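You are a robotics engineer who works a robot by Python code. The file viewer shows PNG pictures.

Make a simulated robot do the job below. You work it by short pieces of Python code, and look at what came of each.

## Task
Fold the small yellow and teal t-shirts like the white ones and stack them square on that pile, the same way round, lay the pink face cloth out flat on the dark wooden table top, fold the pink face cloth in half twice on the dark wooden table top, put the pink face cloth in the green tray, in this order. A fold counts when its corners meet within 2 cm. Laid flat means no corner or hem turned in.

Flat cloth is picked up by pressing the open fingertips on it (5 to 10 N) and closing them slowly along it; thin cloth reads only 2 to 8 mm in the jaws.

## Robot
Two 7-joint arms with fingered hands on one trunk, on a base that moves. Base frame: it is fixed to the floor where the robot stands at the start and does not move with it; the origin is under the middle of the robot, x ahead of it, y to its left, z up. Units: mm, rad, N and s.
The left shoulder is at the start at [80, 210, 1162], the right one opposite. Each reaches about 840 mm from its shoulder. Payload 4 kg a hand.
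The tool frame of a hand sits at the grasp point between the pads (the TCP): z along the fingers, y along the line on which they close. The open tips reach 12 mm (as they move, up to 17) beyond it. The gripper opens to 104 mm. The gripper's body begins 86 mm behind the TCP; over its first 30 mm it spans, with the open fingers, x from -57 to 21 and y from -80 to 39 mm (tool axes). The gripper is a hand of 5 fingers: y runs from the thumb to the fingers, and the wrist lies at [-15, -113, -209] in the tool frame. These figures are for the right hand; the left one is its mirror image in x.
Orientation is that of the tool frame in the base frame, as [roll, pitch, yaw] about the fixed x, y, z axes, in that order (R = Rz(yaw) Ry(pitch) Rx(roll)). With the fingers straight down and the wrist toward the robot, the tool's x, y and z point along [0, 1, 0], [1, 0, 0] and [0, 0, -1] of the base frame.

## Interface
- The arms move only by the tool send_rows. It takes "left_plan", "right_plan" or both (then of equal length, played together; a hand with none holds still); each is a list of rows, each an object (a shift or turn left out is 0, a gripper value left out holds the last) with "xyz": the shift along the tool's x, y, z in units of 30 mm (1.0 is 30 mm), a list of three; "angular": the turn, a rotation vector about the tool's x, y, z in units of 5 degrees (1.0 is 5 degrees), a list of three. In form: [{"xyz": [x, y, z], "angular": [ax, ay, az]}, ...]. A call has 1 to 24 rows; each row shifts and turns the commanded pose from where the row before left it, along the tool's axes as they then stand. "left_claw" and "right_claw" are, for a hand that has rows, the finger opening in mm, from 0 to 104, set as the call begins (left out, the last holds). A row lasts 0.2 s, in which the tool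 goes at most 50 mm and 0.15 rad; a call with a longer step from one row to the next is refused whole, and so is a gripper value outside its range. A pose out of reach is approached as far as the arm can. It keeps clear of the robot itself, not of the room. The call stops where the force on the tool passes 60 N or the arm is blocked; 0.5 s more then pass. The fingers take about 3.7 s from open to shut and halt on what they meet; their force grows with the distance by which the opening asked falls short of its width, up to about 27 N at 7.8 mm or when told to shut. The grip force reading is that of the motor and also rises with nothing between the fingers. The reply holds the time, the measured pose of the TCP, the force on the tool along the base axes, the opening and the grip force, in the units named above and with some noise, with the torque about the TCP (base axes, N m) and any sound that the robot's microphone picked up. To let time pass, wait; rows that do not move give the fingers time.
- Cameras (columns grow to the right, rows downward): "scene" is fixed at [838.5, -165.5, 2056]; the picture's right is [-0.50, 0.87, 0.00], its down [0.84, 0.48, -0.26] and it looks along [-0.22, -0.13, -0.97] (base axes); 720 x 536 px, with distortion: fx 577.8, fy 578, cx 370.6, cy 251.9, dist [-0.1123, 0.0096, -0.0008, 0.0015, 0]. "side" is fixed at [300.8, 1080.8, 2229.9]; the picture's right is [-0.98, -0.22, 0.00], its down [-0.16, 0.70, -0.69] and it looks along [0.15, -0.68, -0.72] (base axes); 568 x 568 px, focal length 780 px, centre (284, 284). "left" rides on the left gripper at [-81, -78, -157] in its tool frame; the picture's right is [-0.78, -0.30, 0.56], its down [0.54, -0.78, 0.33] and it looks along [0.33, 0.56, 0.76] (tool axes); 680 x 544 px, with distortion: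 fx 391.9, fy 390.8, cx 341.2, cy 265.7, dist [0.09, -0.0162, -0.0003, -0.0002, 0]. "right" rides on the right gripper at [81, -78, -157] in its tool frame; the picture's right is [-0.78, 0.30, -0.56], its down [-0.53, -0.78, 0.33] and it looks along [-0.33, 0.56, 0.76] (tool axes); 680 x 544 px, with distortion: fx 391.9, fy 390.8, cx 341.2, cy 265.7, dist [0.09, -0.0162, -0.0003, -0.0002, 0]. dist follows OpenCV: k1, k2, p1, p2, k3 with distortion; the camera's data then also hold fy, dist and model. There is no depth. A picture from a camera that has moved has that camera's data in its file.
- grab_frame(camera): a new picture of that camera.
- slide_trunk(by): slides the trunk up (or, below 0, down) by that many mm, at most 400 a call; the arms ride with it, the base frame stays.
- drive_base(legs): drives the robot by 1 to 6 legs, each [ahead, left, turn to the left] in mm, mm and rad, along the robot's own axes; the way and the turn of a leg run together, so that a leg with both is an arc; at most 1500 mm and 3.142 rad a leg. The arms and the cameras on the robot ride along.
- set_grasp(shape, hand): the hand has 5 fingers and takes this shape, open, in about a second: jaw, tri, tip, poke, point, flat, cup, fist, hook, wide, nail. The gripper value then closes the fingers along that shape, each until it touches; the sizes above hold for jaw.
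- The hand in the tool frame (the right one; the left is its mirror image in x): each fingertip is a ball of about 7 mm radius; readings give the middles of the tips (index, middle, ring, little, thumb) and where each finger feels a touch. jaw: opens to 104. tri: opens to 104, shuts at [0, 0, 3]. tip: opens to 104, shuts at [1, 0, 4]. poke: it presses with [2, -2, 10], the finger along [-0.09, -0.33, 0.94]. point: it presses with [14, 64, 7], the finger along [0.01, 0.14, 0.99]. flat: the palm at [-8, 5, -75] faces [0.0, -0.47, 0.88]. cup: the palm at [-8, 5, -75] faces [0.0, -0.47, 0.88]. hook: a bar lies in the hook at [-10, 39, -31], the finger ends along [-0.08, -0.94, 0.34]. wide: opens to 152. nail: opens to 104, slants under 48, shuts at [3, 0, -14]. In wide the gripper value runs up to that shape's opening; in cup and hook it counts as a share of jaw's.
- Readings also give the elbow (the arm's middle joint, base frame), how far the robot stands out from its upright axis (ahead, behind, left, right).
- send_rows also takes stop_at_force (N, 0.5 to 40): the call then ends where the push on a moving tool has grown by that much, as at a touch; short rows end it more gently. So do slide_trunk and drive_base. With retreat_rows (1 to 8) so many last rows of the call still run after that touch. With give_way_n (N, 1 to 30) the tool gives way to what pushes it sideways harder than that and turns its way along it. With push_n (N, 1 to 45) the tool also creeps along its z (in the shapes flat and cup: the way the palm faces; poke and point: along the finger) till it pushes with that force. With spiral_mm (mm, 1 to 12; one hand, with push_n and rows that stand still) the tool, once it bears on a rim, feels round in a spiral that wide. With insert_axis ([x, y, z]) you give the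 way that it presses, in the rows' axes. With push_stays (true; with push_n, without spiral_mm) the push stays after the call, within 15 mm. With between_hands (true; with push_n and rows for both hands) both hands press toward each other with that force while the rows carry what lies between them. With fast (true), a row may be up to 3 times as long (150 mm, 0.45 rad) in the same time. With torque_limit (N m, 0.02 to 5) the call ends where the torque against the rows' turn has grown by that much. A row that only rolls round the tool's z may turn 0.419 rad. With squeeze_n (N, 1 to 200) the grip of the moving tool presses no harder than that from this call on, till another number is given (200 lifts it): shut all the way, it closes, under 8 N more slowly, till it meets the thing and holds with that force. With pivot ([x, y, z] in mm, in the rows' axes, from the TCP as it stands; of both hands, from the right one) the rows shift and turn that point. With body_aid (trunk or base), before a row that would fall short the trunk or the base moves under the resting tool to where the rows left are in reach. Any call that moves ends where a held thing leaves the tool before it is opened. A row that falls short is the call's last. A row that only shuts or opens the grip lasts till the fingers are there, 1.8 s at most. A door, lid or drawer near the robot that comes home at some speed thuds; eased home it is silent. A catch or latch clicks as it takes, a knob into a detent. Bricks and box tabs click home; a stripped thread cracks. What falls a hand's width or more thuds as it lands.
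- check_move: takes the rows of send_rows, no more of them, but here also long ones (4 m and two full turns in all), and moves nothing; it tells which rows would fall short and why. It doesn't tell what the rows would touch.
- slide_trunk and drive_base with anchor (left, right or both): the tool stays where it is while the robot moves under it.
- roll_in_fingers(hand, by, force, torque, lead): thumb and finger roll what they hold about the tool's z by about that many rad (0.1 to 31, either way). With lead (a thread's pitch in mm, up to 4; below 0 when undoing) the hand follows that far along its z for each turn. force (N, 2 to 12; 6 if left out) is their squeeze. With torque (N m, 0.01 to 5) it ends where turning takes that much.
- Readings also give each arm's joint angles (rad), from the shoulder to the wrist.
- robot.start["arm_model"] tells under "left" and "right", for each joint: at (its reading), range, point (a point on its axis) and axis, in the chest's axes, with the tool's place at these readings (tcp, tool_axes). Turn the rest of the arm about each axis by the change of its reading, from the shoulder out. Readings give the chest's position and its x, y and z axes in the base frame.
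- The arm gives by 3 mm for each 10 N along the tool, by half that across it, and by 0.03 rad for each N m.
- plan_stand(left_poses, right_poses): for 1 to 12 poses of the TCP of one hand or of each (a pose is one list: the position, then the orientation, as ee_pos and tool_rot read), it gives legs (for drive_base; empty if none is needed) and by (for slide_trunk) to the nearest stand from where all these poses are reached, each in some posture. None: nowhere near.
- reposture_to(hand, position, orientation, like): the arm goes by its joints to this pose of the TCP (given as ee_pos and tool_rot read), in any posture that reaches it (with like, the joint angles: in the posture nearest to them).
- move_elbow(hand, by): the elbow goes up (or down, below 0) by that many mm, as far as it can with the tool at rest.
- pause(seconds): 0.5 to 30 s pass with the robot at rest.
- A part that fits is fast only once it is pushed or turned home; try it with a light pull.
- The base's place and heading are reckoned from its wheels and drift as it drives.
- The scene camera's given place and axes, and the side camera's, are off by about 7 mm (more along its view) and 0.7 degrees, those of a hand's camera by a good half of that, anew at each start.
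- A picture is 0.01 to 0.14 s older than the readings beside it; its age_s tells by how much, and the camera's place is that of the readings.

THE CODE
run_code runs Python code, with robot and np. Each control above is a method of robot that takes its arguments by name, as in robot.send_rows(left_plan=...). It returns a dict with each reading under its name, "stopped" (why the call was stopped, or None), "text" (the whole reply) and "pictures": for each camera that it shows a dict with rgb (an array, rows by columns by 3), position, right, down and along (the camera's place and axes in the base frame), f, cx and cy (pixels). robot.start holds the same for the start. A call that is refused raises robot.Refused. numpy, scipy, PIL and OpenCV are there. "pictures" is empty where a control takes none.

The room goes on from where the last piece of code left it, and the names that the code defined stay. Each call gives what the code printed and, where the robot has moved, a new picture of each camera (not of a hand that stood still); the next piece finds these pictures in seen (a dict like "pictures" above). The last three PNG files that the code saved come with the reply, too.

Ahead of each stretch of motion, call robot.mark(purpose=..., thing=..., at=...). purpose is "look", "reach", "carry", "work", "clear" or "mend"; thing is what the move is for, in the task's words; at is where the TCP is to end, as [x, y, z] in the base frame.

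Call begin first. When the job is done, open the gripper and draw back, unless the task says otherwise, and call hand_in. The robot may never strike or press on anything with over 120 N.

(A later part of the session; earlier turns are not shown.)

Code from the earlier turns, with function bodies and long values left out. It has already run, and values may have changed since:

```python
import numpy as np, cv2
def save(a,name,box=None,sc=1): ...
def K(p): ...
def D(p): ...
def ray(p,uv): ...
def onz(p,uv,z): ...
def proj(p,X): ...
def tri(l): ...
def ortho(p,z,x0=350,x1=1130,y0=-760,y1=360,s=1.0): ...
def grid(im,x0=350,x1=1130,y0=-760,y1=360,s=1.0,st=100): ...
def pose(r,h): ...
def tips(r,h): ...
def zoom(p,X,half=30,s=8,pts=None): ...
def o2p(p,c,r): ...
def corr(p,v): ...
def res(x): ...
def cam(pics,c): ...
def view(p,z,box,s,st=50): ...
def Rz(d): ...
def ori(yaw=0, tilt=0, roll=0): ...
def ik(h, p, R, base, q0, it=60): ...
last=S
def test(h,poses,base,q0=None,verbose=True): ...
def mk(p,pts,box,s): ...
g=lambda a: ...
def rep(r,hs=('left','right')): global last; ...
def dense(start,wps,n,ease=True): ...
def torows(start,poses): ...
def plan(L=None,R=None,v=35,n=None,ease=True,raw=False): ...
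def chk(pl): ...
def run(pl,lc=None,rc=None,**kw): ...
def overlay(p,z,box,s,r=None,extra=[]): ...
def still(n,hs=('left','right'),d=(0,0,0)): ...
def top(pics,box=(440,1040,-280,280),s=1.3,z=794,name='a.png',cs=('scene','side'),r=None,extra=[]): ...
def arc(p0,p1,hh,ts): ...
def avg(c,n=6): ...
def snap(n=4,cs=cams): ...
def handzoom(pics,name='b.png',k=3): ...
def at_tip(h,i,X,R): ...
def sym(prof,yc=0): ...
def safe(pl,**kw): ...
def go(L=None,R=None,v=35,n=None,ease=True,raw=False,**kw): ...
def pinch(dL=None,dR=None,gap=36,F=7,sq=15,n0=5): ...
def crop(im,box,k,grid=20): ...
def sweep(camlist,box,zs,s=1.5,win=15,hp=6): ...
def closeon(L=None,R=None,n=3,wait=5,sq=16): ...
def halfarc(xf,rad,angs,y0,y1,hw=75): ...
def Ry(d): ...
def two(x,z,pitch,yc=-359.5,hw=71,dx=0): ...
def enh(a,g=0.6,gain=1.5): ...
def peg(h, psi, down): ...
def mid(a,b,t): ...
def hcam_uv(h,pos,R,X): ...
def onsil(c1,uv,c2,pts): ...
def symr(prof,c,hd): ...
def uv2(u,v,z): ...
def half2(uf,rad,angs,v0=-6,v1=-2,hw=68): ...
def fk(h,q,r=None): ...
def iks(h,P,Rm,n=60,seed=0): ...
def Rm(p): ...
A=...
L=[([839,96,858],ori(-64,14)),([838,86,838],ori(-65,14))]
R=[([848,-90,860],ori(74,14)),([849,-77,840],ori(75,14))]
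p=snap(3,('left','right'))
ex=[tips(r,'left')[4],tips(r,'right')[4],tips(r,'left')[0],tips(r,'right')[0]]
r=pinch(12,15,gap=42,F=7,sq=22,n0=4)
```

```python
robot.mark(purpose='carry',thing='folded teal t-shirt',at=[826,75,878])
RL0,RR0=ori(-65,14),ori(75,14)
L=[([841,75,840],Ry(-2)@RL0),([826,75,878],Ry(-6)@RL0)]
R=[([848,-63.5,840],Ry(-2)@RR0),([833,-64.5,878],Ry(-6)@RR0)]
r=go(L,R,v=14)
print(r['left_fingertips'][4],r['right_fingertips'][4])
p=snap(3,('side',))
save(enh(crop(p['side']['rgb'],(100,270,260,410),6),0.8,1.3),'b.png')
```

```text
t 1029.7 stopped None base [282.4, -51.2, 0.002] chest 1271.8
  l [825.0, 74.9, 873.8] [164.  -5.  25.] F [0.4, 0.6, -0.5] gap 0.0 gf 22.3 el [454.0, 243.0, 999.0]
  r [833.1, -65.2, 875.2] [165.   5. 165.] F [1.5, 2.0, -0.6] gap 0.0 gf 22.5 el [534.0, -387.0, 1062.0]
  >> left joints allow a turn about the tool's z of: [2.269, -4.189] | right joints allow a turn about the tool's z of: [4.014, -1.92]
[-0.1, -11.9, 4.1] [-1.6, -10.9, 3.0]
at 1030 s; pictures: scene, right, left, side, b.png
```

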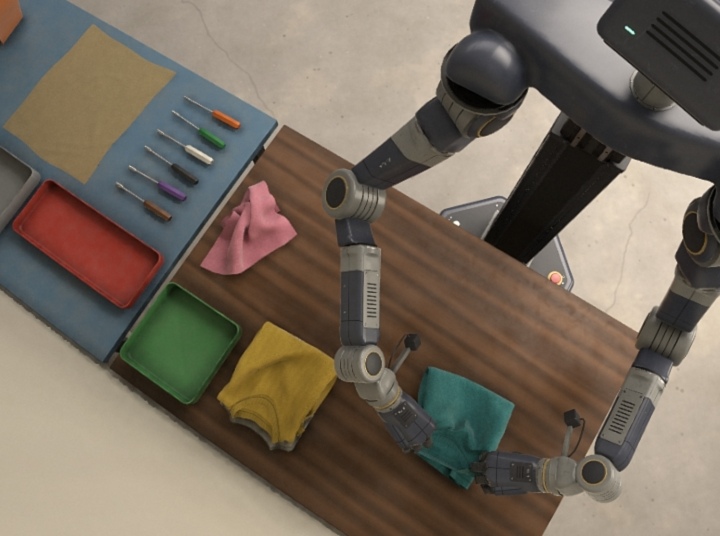

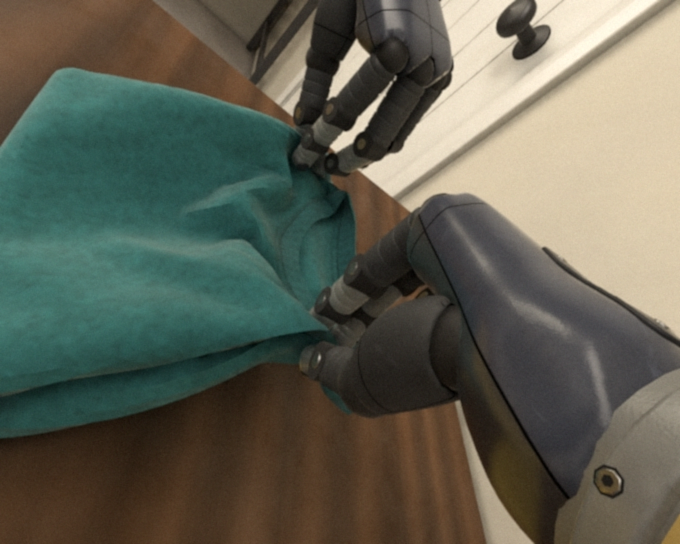

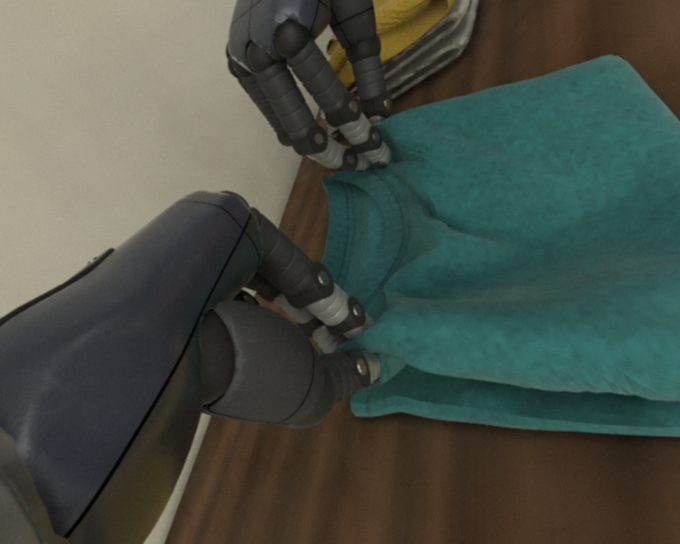

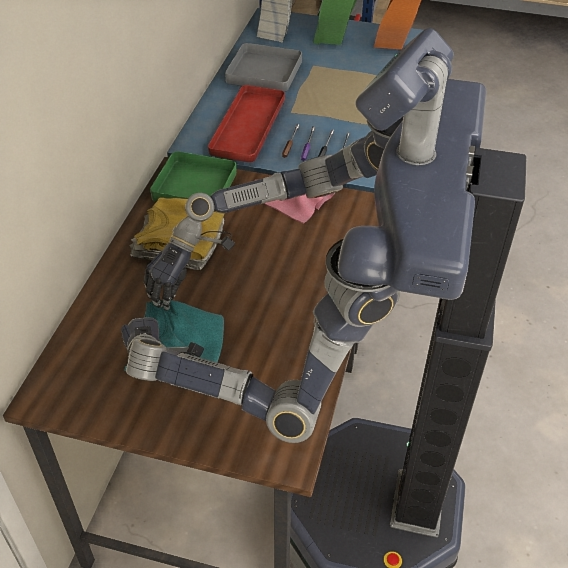

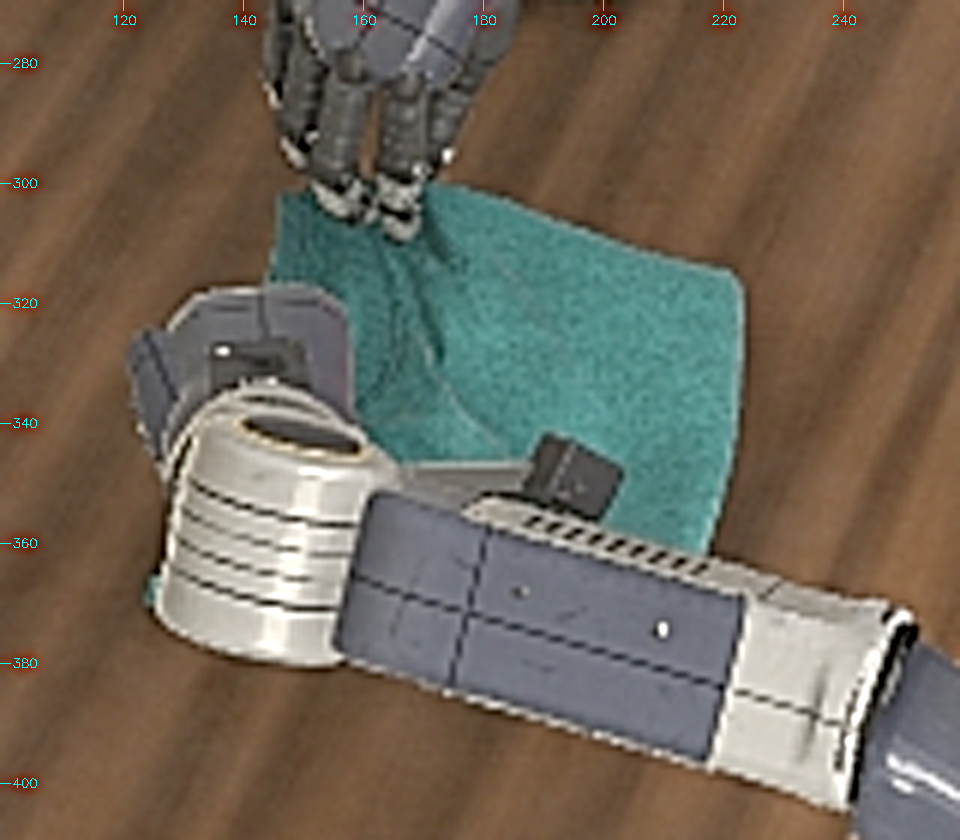

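```python
save(enh(overlay(cam(seen,'left'),796,(720,920,20,150),4,None,[]),0.85,1.2),'b.png')
robot.mark(purpose='mend',thing='folded teal t-shirt',at=[843,78,812])
L=[([839,77,842],Ry(-2)@RL0),([843,79,816],RL0)]
R=[([847,-63.5,842],Ry(-2)@RR0),([851,-62,811],RR0)]
r=go(L,R,v=14)
r=go(L=[([840,88,820],RL0)],n=7,ease=False,lc=48)
r=go(L=[([834,104,846],RL0)],v=12)
p=snap(3,('left','scene'))
ex=[tips(r,'left')[4],tips(r,'left')[0]]
print(np.round(ex))
save(enh(np.hstack([overlay(cam(p,'left'),z,(720,920,0,150),4,None,ex) for z in (797,812)]),0.85,1.2),'a.png')
```

```text
t 1031.5 stopped None base [282.4, -51.2, 0.002] chest 1271.9
  l [843.6, 78.5, 817.0] [166.  -0.  25.] F [-0.6, -0.1, 0.7] gap 0.0 gf 21.9 el [485.0, 244.0, 1012.0]
  r [851.8, -61.9, 812.1] [166.   1. 165.] F [-0.7, -0.2, 3.8] gap 0.0 gf 21.6 el [556.0, -345.0, 1061.0]
  >> left joints allow a turn about the tool's z of: [1.047, -3.665] | right joints allow a turn about the tool's z of: [0.524, -0.524]
t 1033.4 stopped None base [282.4, -51.2, 0.002] chest 1271.8
  l [839.6, 88.0, 819.4] [166.   0.  25.] F [-0.2, -0.6, -1.2] gap 48.0 gf 0.0 el [483.0, 246.0, 1012.0]
  >> left joints allow a turn about the tool's z of: [1.047, -3.665]
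t 1034.7 stopped None base [282.4, -51.2, 0.002] chest 1271.8
  l [834.0, 104.3, 846.4] [166.   0.  25.] F [0.2, -0.1, -1.5] gap 48.0 gf 0.2 el [477.0, 253.0, 1012.0]
  >> left joints allow a turn about the tool's z of: [1.396, -4.014]
[[821. 132. 836.]
 [842.  73. 850.]]
at 1035 s; pictures: scene, right, left, side, b.png, a.png
```

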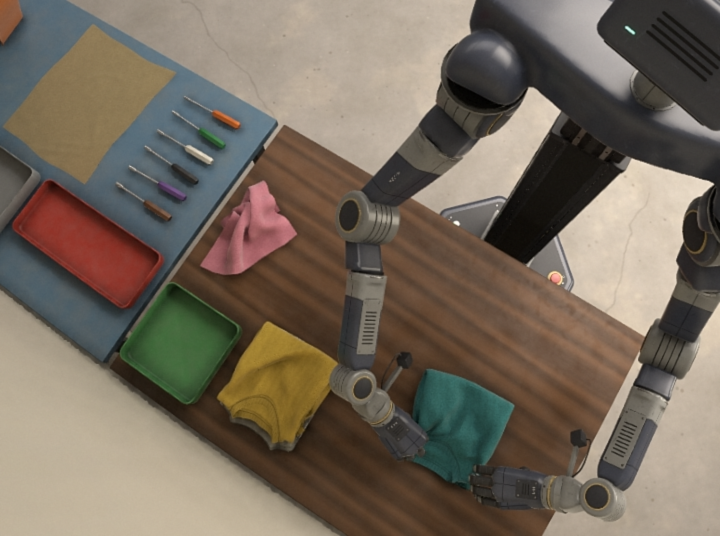

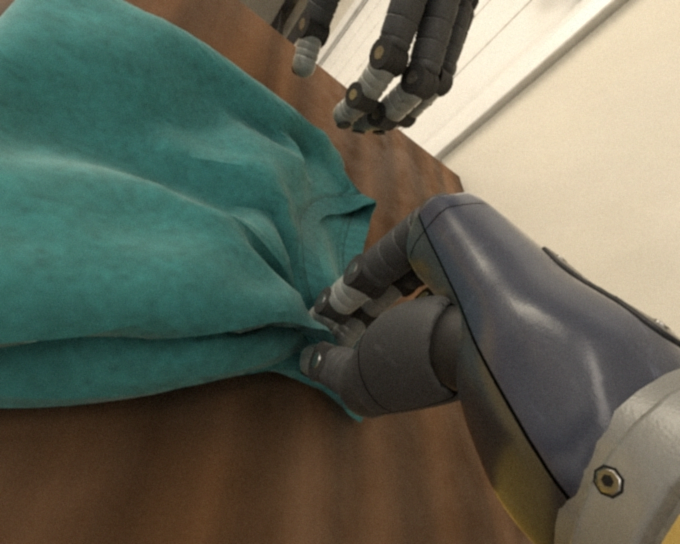

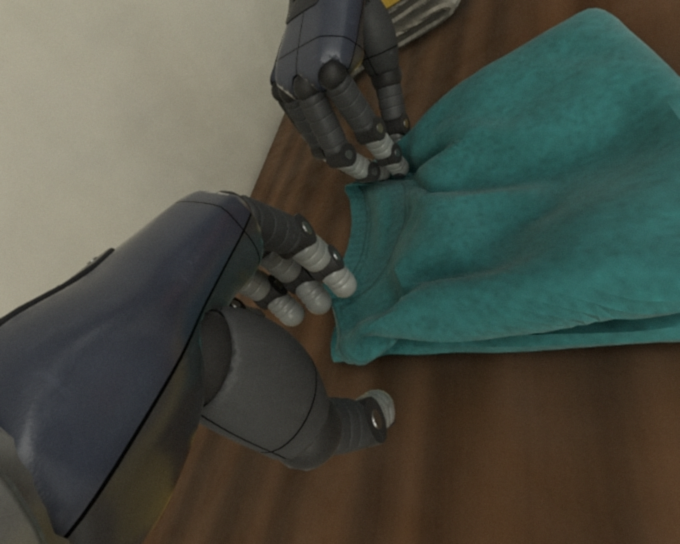

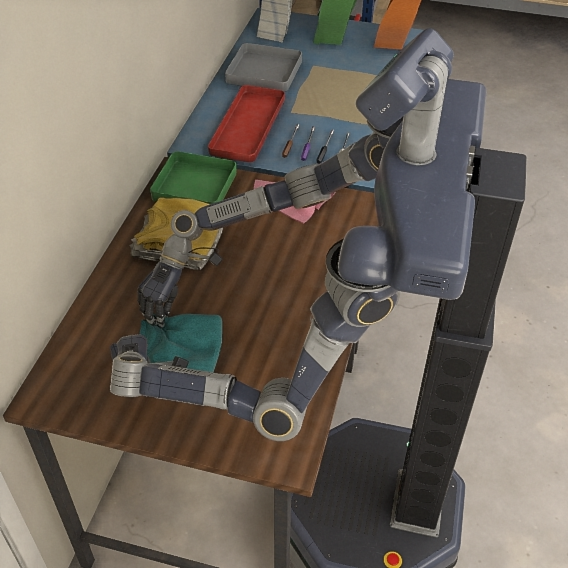

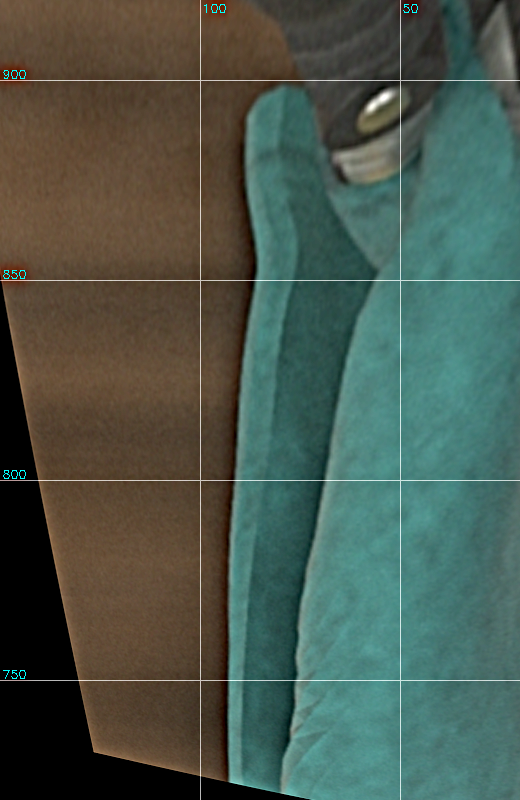

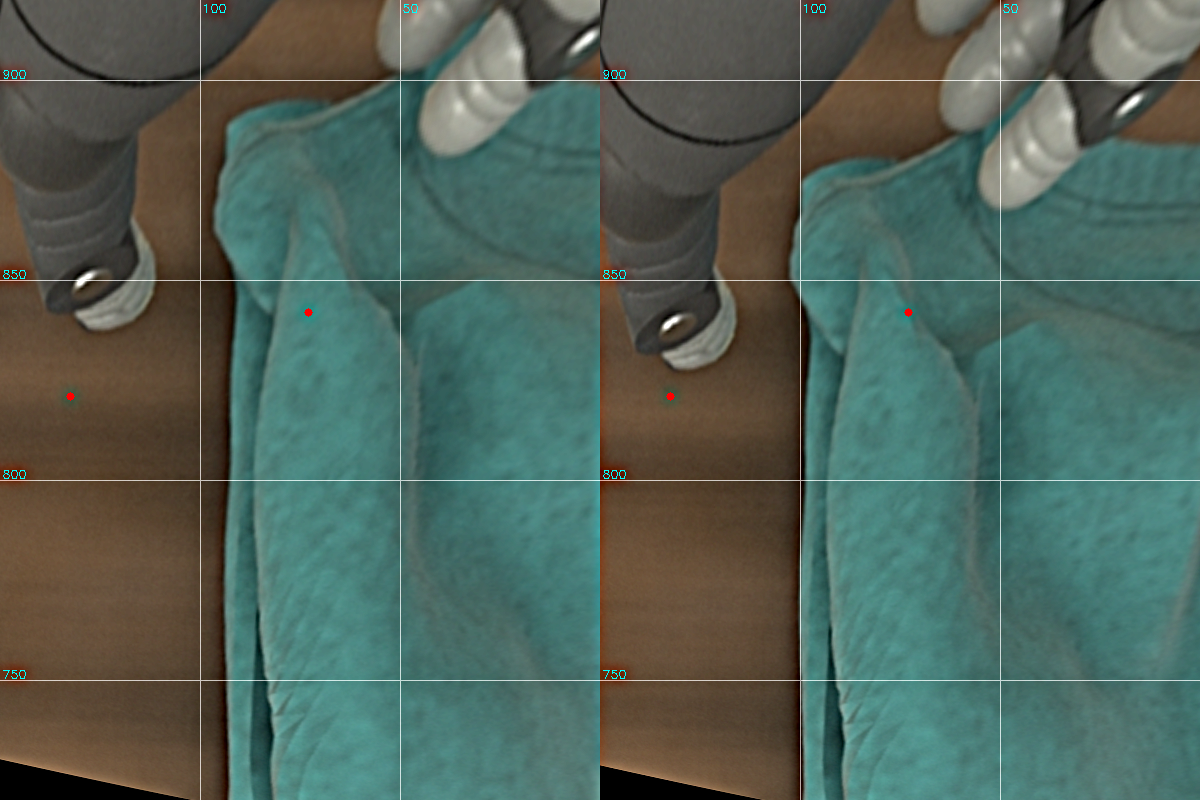

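```python
def scoop(h,yaw,t0,t1,d,gap,F=8,sq=22,ytend=12,n0=4):
    r=run(still(n0,[h]),push_n=F)
    p0=pose(last,h)[0]; y0=gap/2+8; u=np.array([np.cos(np.radians(yaw)),np.sin(np.radians(yaw)),0])
    hz=lambda yt,t: yt*np.sin(np.radians(t))+4*np.cos(np.radians(t))
    k=max(3,int(round((y0-ytend)/2.8))); W=[]
    for i in range(1,k+1):
        s=i/k; t=t0+(t1-t0)*s; W.append((p0+u*d*s+np.array([0,0,hz(y0+(ytend-y0)*s,t)-hz(y0,t0)]),ori(yaw,t)))
    pl=plan(W if h=='left' else None,W if h=='right' else None,raw=True)
    pl[h+'_plan']+=[{'xyz':[0,0,0]}]*4
    r=run(pl,lc=0 if h=='left' else None,rc=0 if h=='right' else None,push_n=F,squeeze_n=sq)
    print(h,r[h+'_fingertips']); return r
r=go(L=[([835,84,836],ori(-68,13)),([835,78,813],ori(-68,13))],v=12)
print(tips(r,'left').round())
r=scoop('left',-68,13,26,15,48)
print(tips(r,'left').round(1))
p=snap(2,('left',))
save(enh(crop(p['left']['rgb'],(300,260,500,440),4),0.8,1.3),'b.png')
```

```text
t 1036.0 stopped None base [282.4, -51.2, 0.002] chest 1271.3
  l [835.3, 77.9, 812.4] [167.   0.  22.] F [0.4, 0.1, 0.4] gap 48.0 gf 0.0 el [487.0, 247.0, 1013.0]
  >> left joints allow a turn about the tool's z of: [0.873, -3.665]
[[842.  46. 816.]
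 [857.  53. 815.]
 [872.  59. 820.]
 [886.  66. 832.]
 [823. 107. 802.]]
t 1037.3 stopped None base [282.4, -51.2, 0.002] chest 1271.3
  l [836.9, 77.6, 809.2] [167.  -0.  22.] F [-3.3, 2.2, 7.5] gap 48.6 gf 0.1 el [489.0, 246.0, 1014.0]
  >> left_mean force: [-1.79, 1.57, 5.5] | left_touch: [-, -, -, -, [-5.1, -36.0, 13.2]] | right_mean force: [-0.12, -0.69, 3.61] | left joints allow a turn about the tool's z of: [0.873, -3.665]
t 1040.0 stopped None base [282.4, -51.2, 0.002] chest 1271.3
  l [842.6, 63.3, 807.0] [153.  -0.  22.] F [0.2, 2.4, 4.3] gap 0.0 gf 22.1 el [488.0, 236.0, 1011.0]
  >> left_mean force: [-0.93, 2.21, 5.27] | left_touch: [-, -, -, -, [-4.0, -14.7, 11.3]] | right_mean force: [0.1, 0.09, 2.26] | left joints allow a turn about the tool's z of: [0.698, -4.014]
left [[-7.3, 3.6, 4.5], [11.2, 3.2, 3.6], [27.3, 0.4, 0.6], [42.6, 2.1, -12.3], [0.0, -11.0, 2.2]]
[[837.8  55.7 804.5]
 [854.7  63.3 805.3]
 [868.2  72.9 806.8]
 [880.7  82.5 819.2]
 [839.3  71.5 800.1]]
at 1040 s; pictures: scene, left, side, b.png
```

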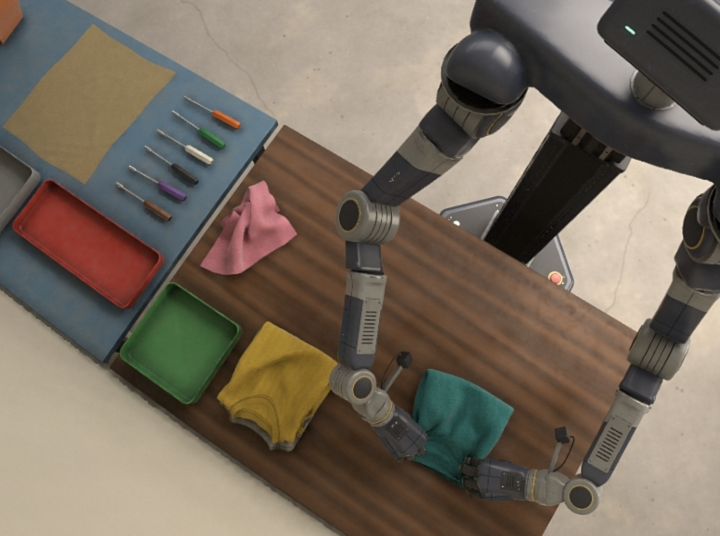

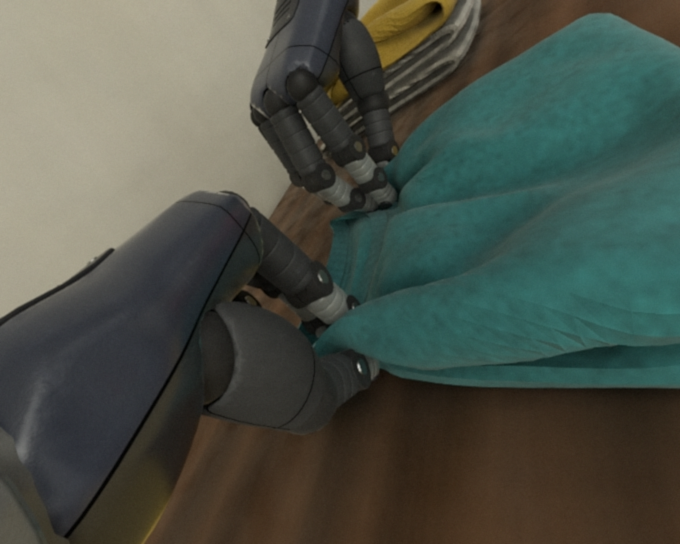

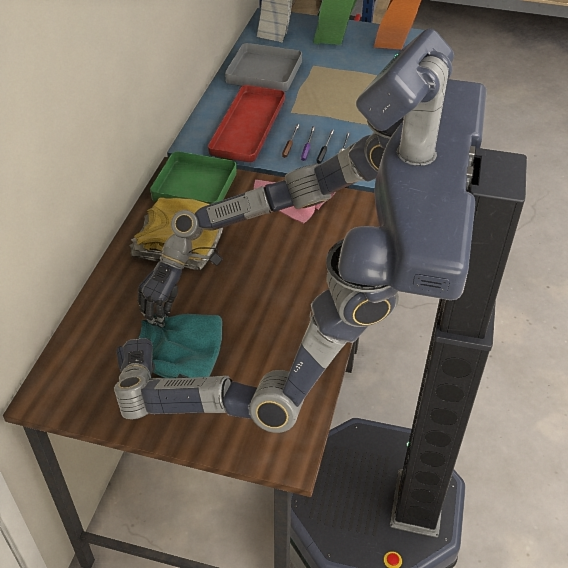

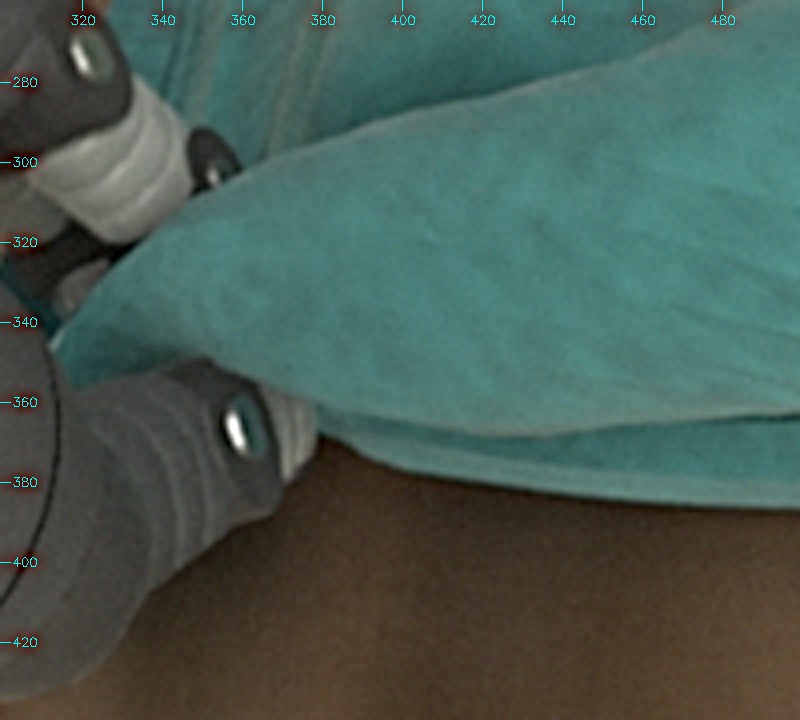

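```python
robot.mark(purpose='carry',thing='folded teal t-shirt',at=[832,66,860])
RL0=ori(-68,26)
L=[([840,64,832],Ry(-2)@RL0),([831,66,862],Ry(-5)@RL0)]
R=[([849,-62.5,834],Ry(-2)@RR0),([839,-63.5,862],Ry(-5)@RR0)]
r=go(L,R,v=12)
print(r['left_fingertips'][4],r['right_fingertips'][4])
```

```text
t 1042.0 stopped None base [282.4, -51.2, 0.002] chest 1271.4
  l [830.3, 65.7, 858.1] [152.  -4.  22.] F [0.2, 0.5, -1.7] gap 0.0 gf 22.6 el [458.0, 236.0, 998.0]
  r [839.3, -63.2, 860.9] [165.   5. 165.] F [-1.0, 1.2, -0.4] gap 0.0 gf 22.3 el [539.0, -377.0, 1060.0]
  >> left joints allow a turn about the tool's z of: [1.92, -4.363] | right joints allow a turn about the tool's z of: [3.665, -1.222]
[0.8, -12.4, 3.3] [-1.6, -10.9, 3.0]
at 1042 s; pictures: scene, right, left, side
```

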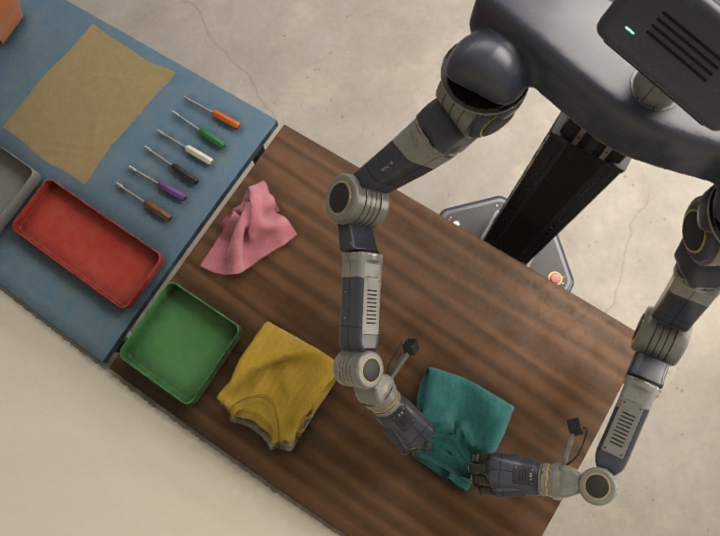

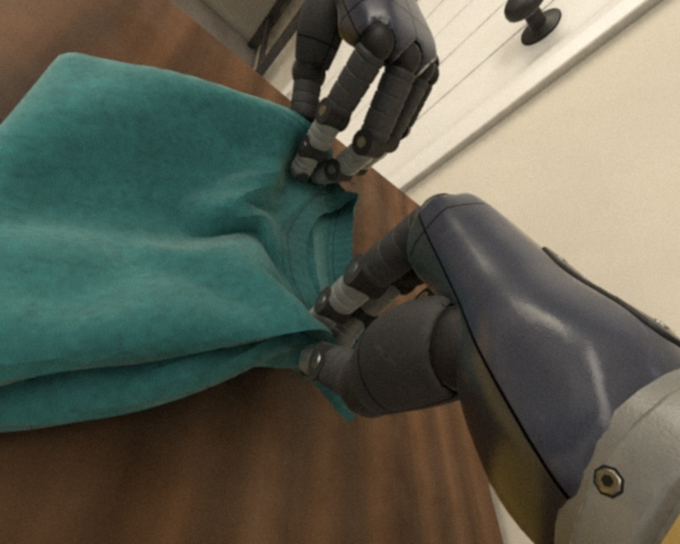

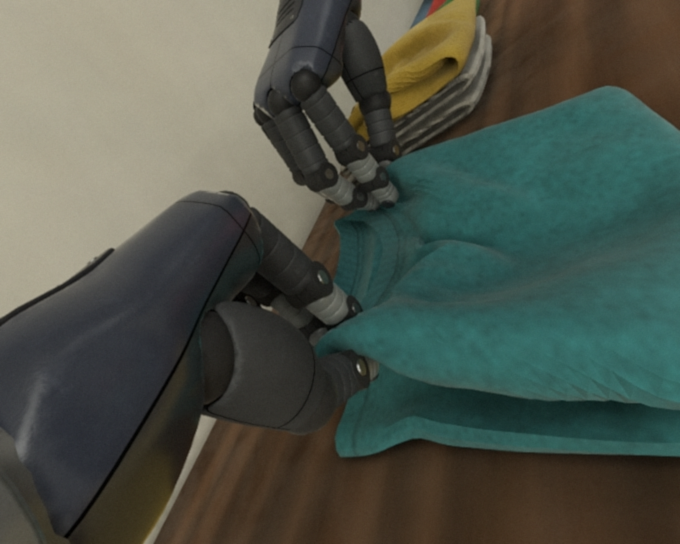

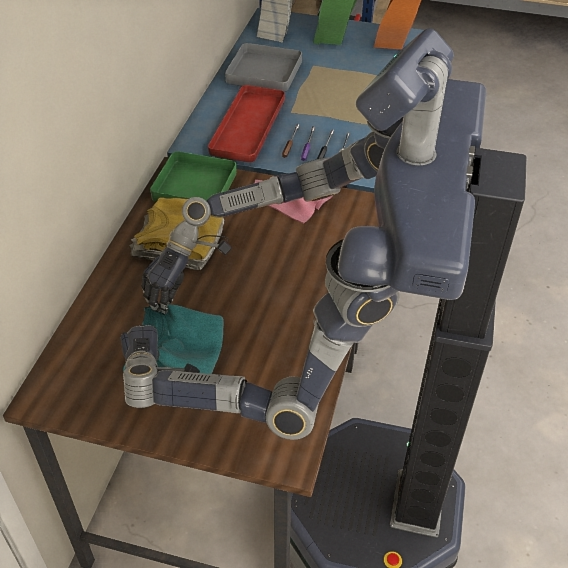

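```python
p=snap(3,('left',))
save(enh(np.hstack([overlay(cam(p,'left'),z,(720,920,20,150),4,None,[]) for z in (795,802)]),0.85,1.2),'a.png')
save(enh(crop(p['left']['rgb'],(300,320,540,480),4),0.8,1.3),'b.png')
```

```text
at 1042 s; pictures: a.png, b.png
```

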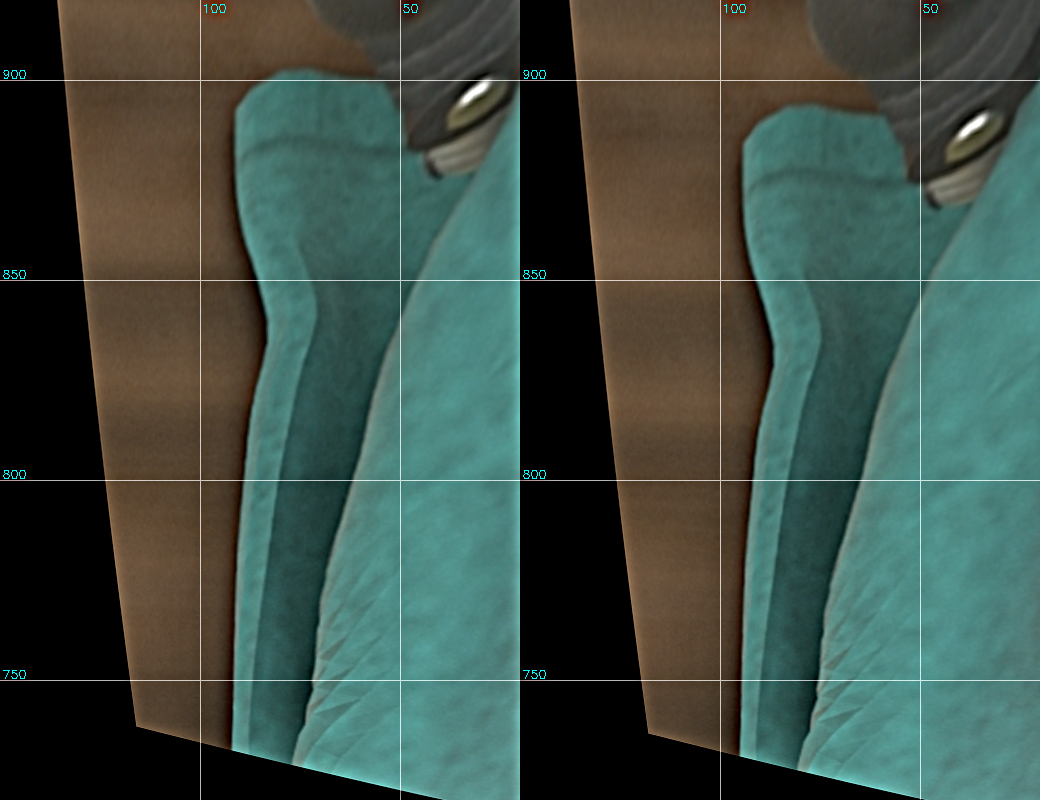

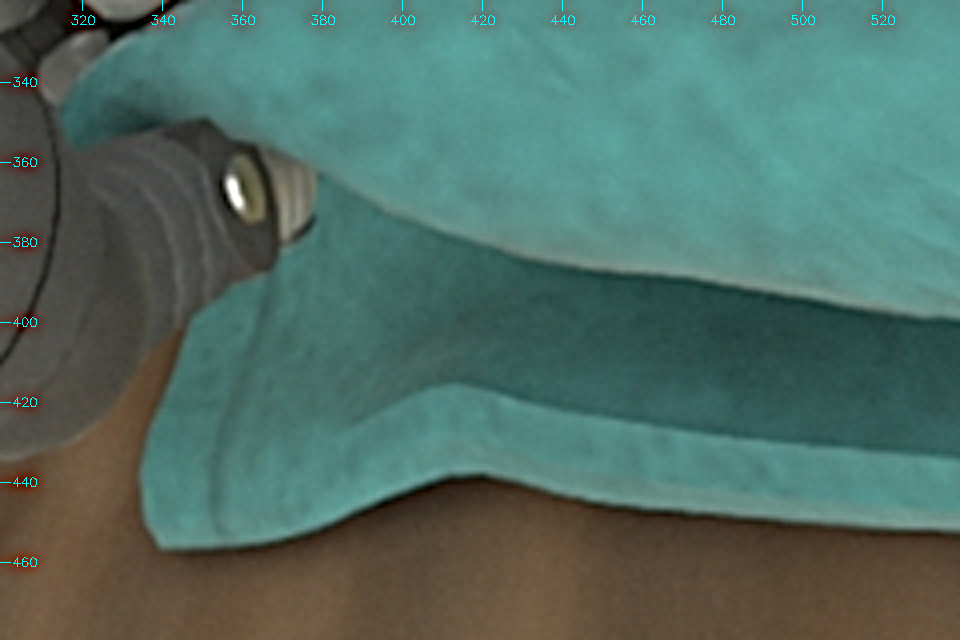

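```python
robot.mark(purpose='mend',thing='folded teal t-shirt',at=[836,66,806])
L=[([838,63,840],Ry(-2)@RL0),([841,61,819],ori(-72,20))]
R=[([847,-62.5,838],Ry(-2)@RR0),([851,-62,810],RR0)]
r=go(L,R,v=14)
r=go(L=[([836,73,826],ori(-76,9))],n=8,ease=False,lc=48)
p=snap(2,('left',))
ex=[tips(r,'left')[4],tips(r,'left')[0],tips(r,'left')[1]]
print(np.round(ex))
save(enh(np.hstack([overlay(cam(p,'left'),z,(720,920,0,150),4,None,ex) for z in (797,812)]),0.85,1.2),'a.png')
```

```text
t 1043.4 stopped None base [282.4, -51.2, 0.002] chest 1272.2
  l [841.4, 60.9, 819.5] [160.  -0.  18.] F [-0.5, 0.2, 0.1] gap 0.0 gf 22.1 el [499.0, 240.0, 1019.0]
  r [851.2, -61.9, 811.3] [166.   0. 165.] F [-2.3, -0.7, 3.7] gap 0.0 gf 22.2 el [557.0, -347.0, 1062.0]
  >> left joints allow a turn about the tool's z of: [0.698, -3.84] | right joints allow a turn about the tool's z of: [0.524, -0.524]
t 1045.3 stopped None base [282.4, -51.2, 0.002] chest 1272.1
  l [836.3, 73.0, 825.9] [171.  -0.  14.] F [0.2, -0.6, -2.0] gap 48.3 gf 0.1 el [514.0, 248.0, 1030.0]
  >> left joints allow a turn about the tool's z of: [0.698, -3.665]
[[829. 104. 818.]
 [838.  41. 827.]
 [855.  46. 827.]]
at 1045 s; pictures: scene, right, left, side, a.png
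```

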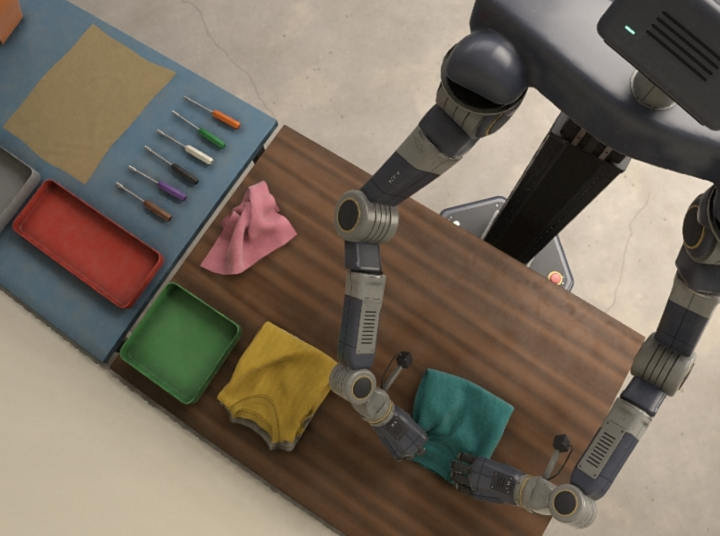

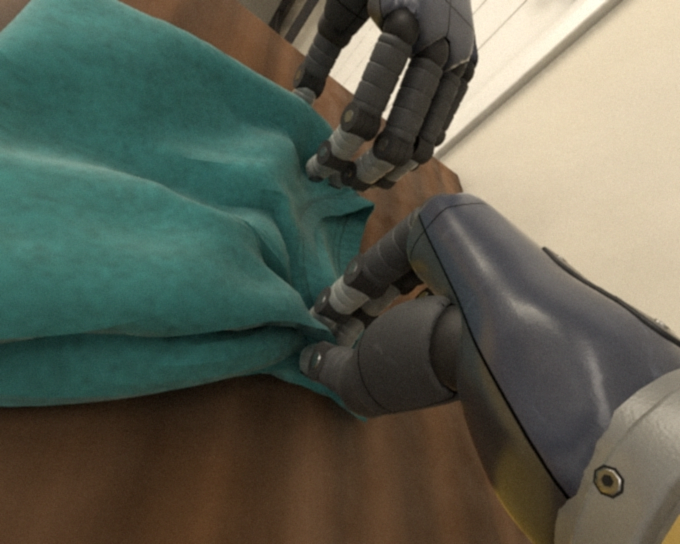

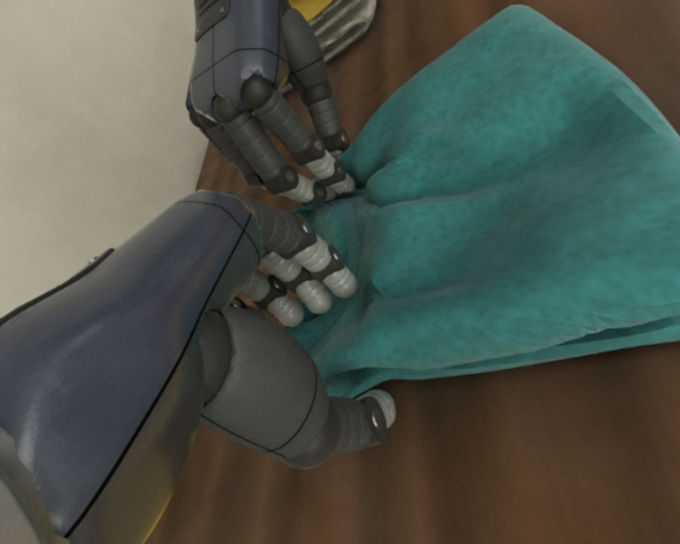

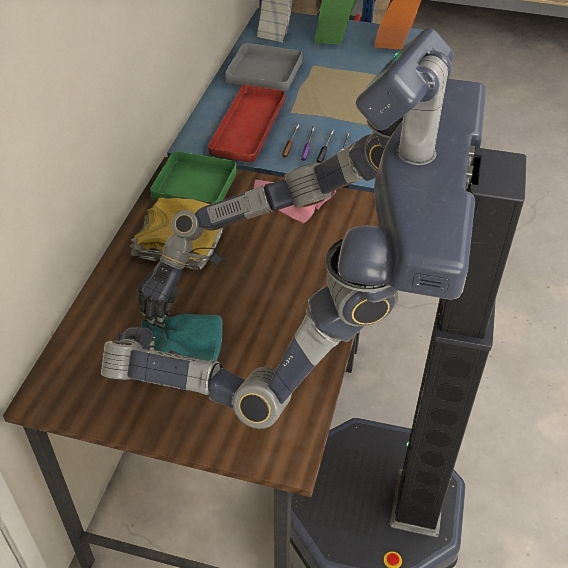

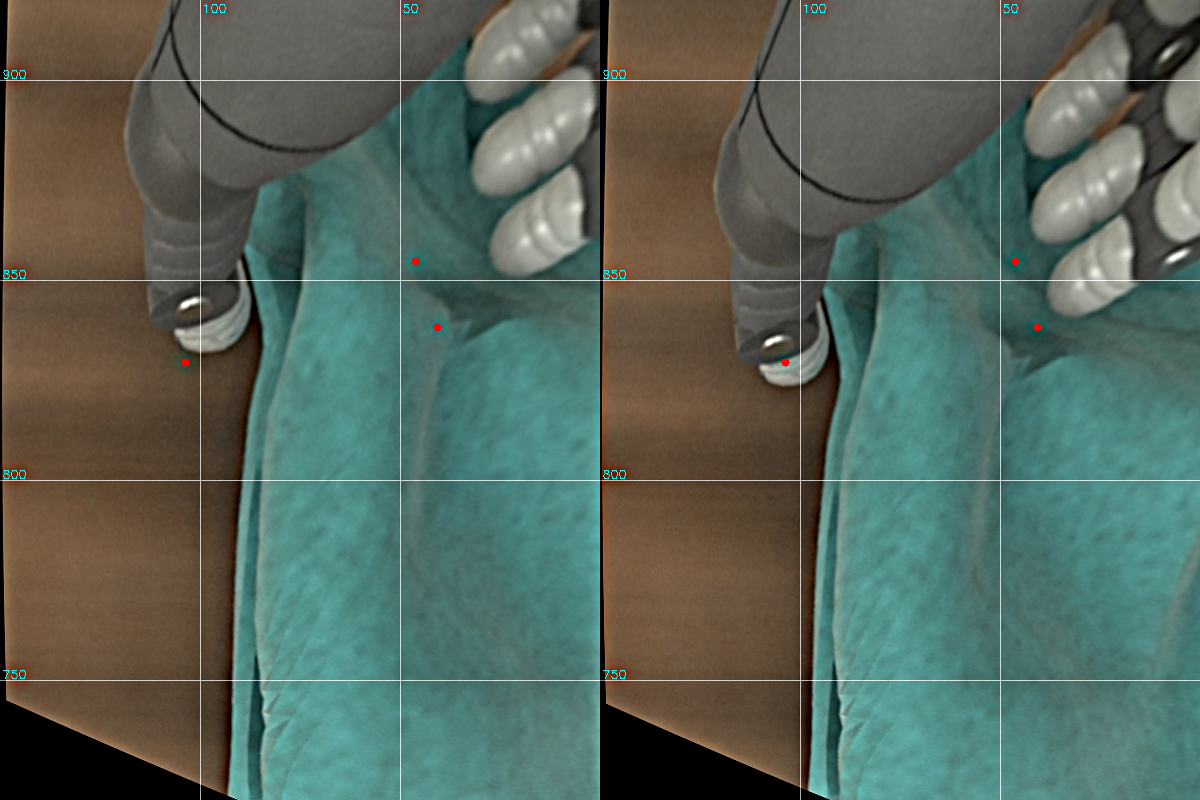

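```python
def scoop(h,yaw,t0,t1,d,gap,F=8,sq=22,ytend=12,n0=4,ex=2):
    r=run(still(n0,[h]),push_n=F)
    print(tips(r,h).round(1),r.get(h+'_touch'))
    p0=pose(last,h)[0]; y0=gap/2+8; u=np.array([np.cos(np.radians(yaw)),np.sin(np.radians(yaw)),0])
    hz=lambda yt,t: yt*np.sin(np.radians(t))+4*np.cos(np.radians(t))
    k=max(3,int(round((y0-ytend)/2.8))); W=[]
    for i in range(1,k+1):
        s=i/k; t=t0+(t1-t0)*s**ex; W.append((p0+u*d*s+np.array([0,0,hz(y0+(ytend-y0)*s,t)-hz(y0,t0)]),ori(yaw,t)))
    pl=plan(W if h=='left' else None,W if h=='right' else None,raw=True)
    pl[h+'_plan']+=[{'xyz':[0,0,0]}]*4
    r=run(pl,lc=0 if h=='left' else None,rc=0 if h=='right' else None,push_n=F,squeeze_n=sq)
    print(h,r[h+'_fingertips']); return r
r=go(L=[([835,66,817],ori(-78,5)),([835,66,808],ori(-78,5))],v=8)
r=scoop('left',-78,5,18,10,48,F=10,n0=5)
print(tips(r,'left').round(1))
p=snap(2,('left',))
save(enh(crop(p['left']['rgb'],(300,260,500,440),4),0.8,1.3),'b.png')
```

```text
t 1046.6 stopped None base [282.4, -51.2, 0.002] chest 1272.1
  l [834.7, 65.6, 808.0] [175.   0.  12.] F [0.2, 0.0, 0.9] gap 48.3 gf 0.2 el [524.0, 242.0, 1034.0]
  >> left joints allow a turn about the tool's z of: [0.698, -3.491]
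t 1047.7 stopped None base [282.4, -51.2, 0.002] chest 1272.2
  l [835.5, 64.9, 804.7] [175.   0.  12.] F [-1.6, 1.7, 9.3] gap 48.3 gf 0.0 el [526.0, 240.0, 1035.0]
  >> left_mean force: [-0.4, 0.99, 6.02] | left_touch: [-, -, -, -, [-3.5, -37.8, 11.9]] | right_mean force: [-0.93, -1.24, 2.76] | left joints allow a turn about the tool's z of: [0.524, -3.316]
[[836.3  32.4 803.5]
 [852.   36.3 803.6]
 [869.9  39.6 807.1]
 [882.7  41.7 819.4]
 [827.5  97.  798.5]] [None, None, None, None, [-3.5, -37.8, 11.9]]
t 1050.4 stopped None base [282.4, -51.2, 0.002] chest 1272.1
  l [837.9, 55.4, 806.8] [162.  -0.  12.] F [-0.5, -0.4, 6.9] gap 0.0 gf 21.8 el [520.0, 236.0, 1030.0]
  >> left_mean force: [-1.52, 2.13, 8.76] | left_touch: [-, -, -, -, [-3.0, -18.1, 11.3]] | right_mean force: [-0.35, 0.58, 2.78] | left joints allow a turn about the tool's z of: [0.524, -3.665]
left [[-5.5, 4.1, 4.7], [13.2, 2.1, 4.9], [28.0, 0.8, 1.1], [43.2, 2.4, -11.8], [1.4, -14.4, 2.8]]
[[833.6  49.  803.6]
 [851.5  54.6 802.8]
 [865.5  60.  806.1]
 [879.9  65.5 818.8]
 [836.7  68.2 799.7]]
at 1050 s; pictures: scene, left, side, b.png
```

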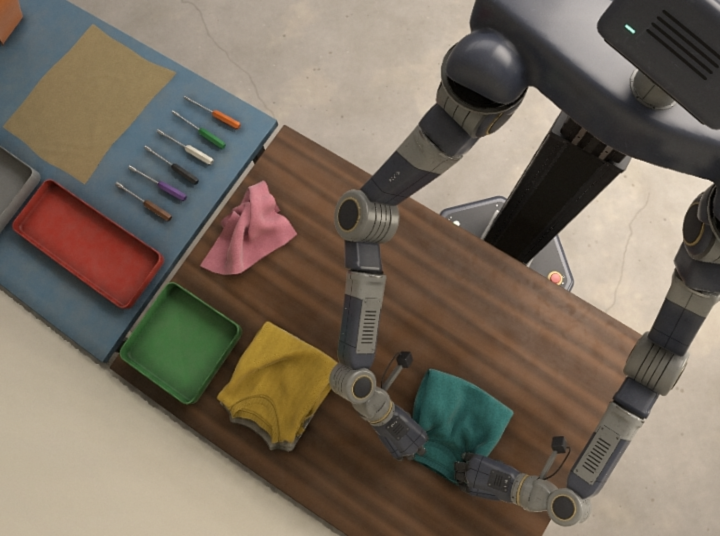

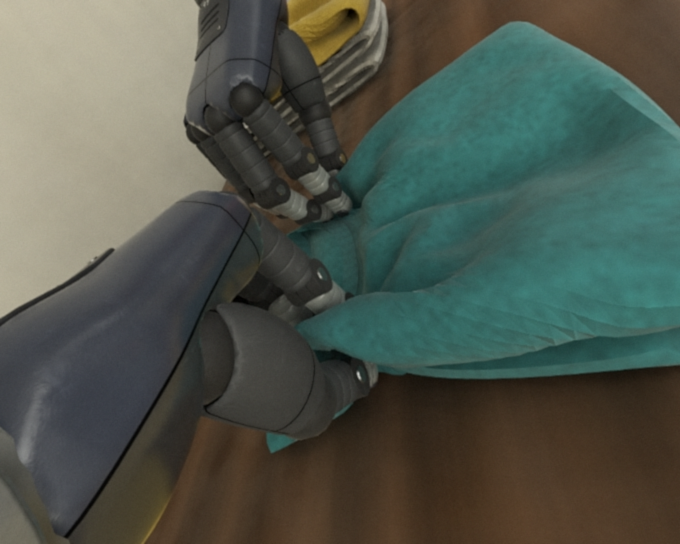

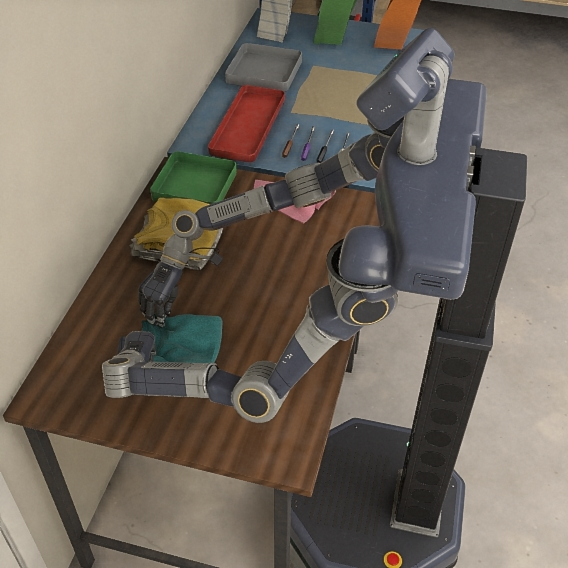

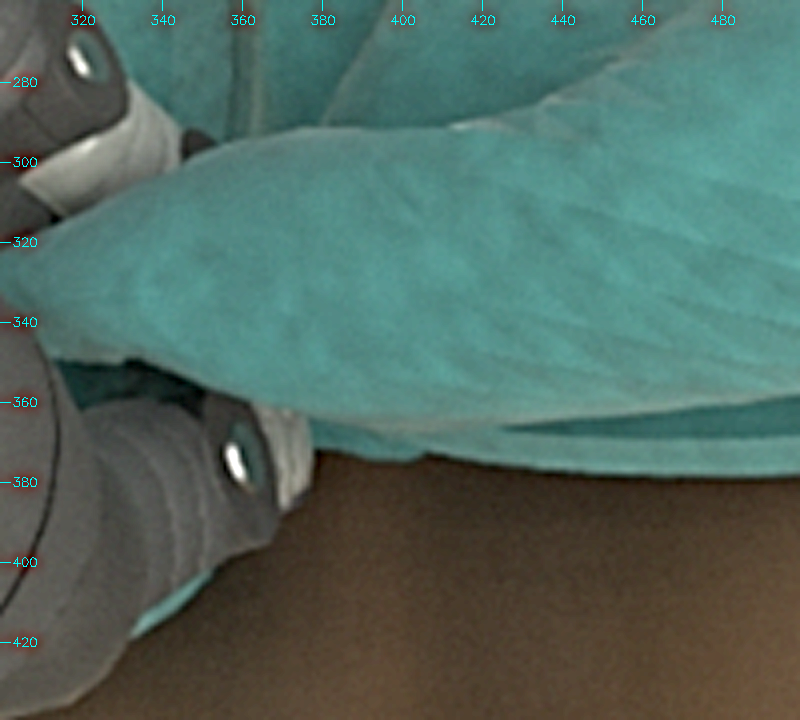

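```python
robot.mark(purpose='carry',thing='folded teal t-shirt',at=[828,58,862])
RL0=ori(-78,18)
L=[([836,56,832],Ry(-2)@RL0),([827,58,862],Ry(-5)@RL0)]
R=[([849,-62.5,834],Ry(-2)@RR0),([839,-63.5,862],Ry(-5)@RR0)]
r=go(L,R,v=12)
print(r['left_fingertips'][4],r['right_fingertips'][4])
```

```text
t 1052.1 stopped None base [282.4, -51.2, 0.002] chest 1271.0
  l [825.7, 57.6, 856.9] [161.  -5.  12.] F [-0.5, -0.8, -2.1] gap 0.0 gf 22.0 el [488.0, 242.0, 1012.0]
  r [839.8, -63.4, 861.5] [164.   5. 165.] F [-1.7, 3.8, -0.3] gap 0.0 gf 22.1 el [539.0, -379.0, 1061.0]
  >> left joints allow a turn about the tool's z of: [1.745, -4.363] | right joints allow a turn about the tool's z of: [3.84, -1.222]
[-0.1, -13.5, 3.3] [-1.6, -10.9, 3.0]
at 1052 s; pictures: scene, right, left, side
```

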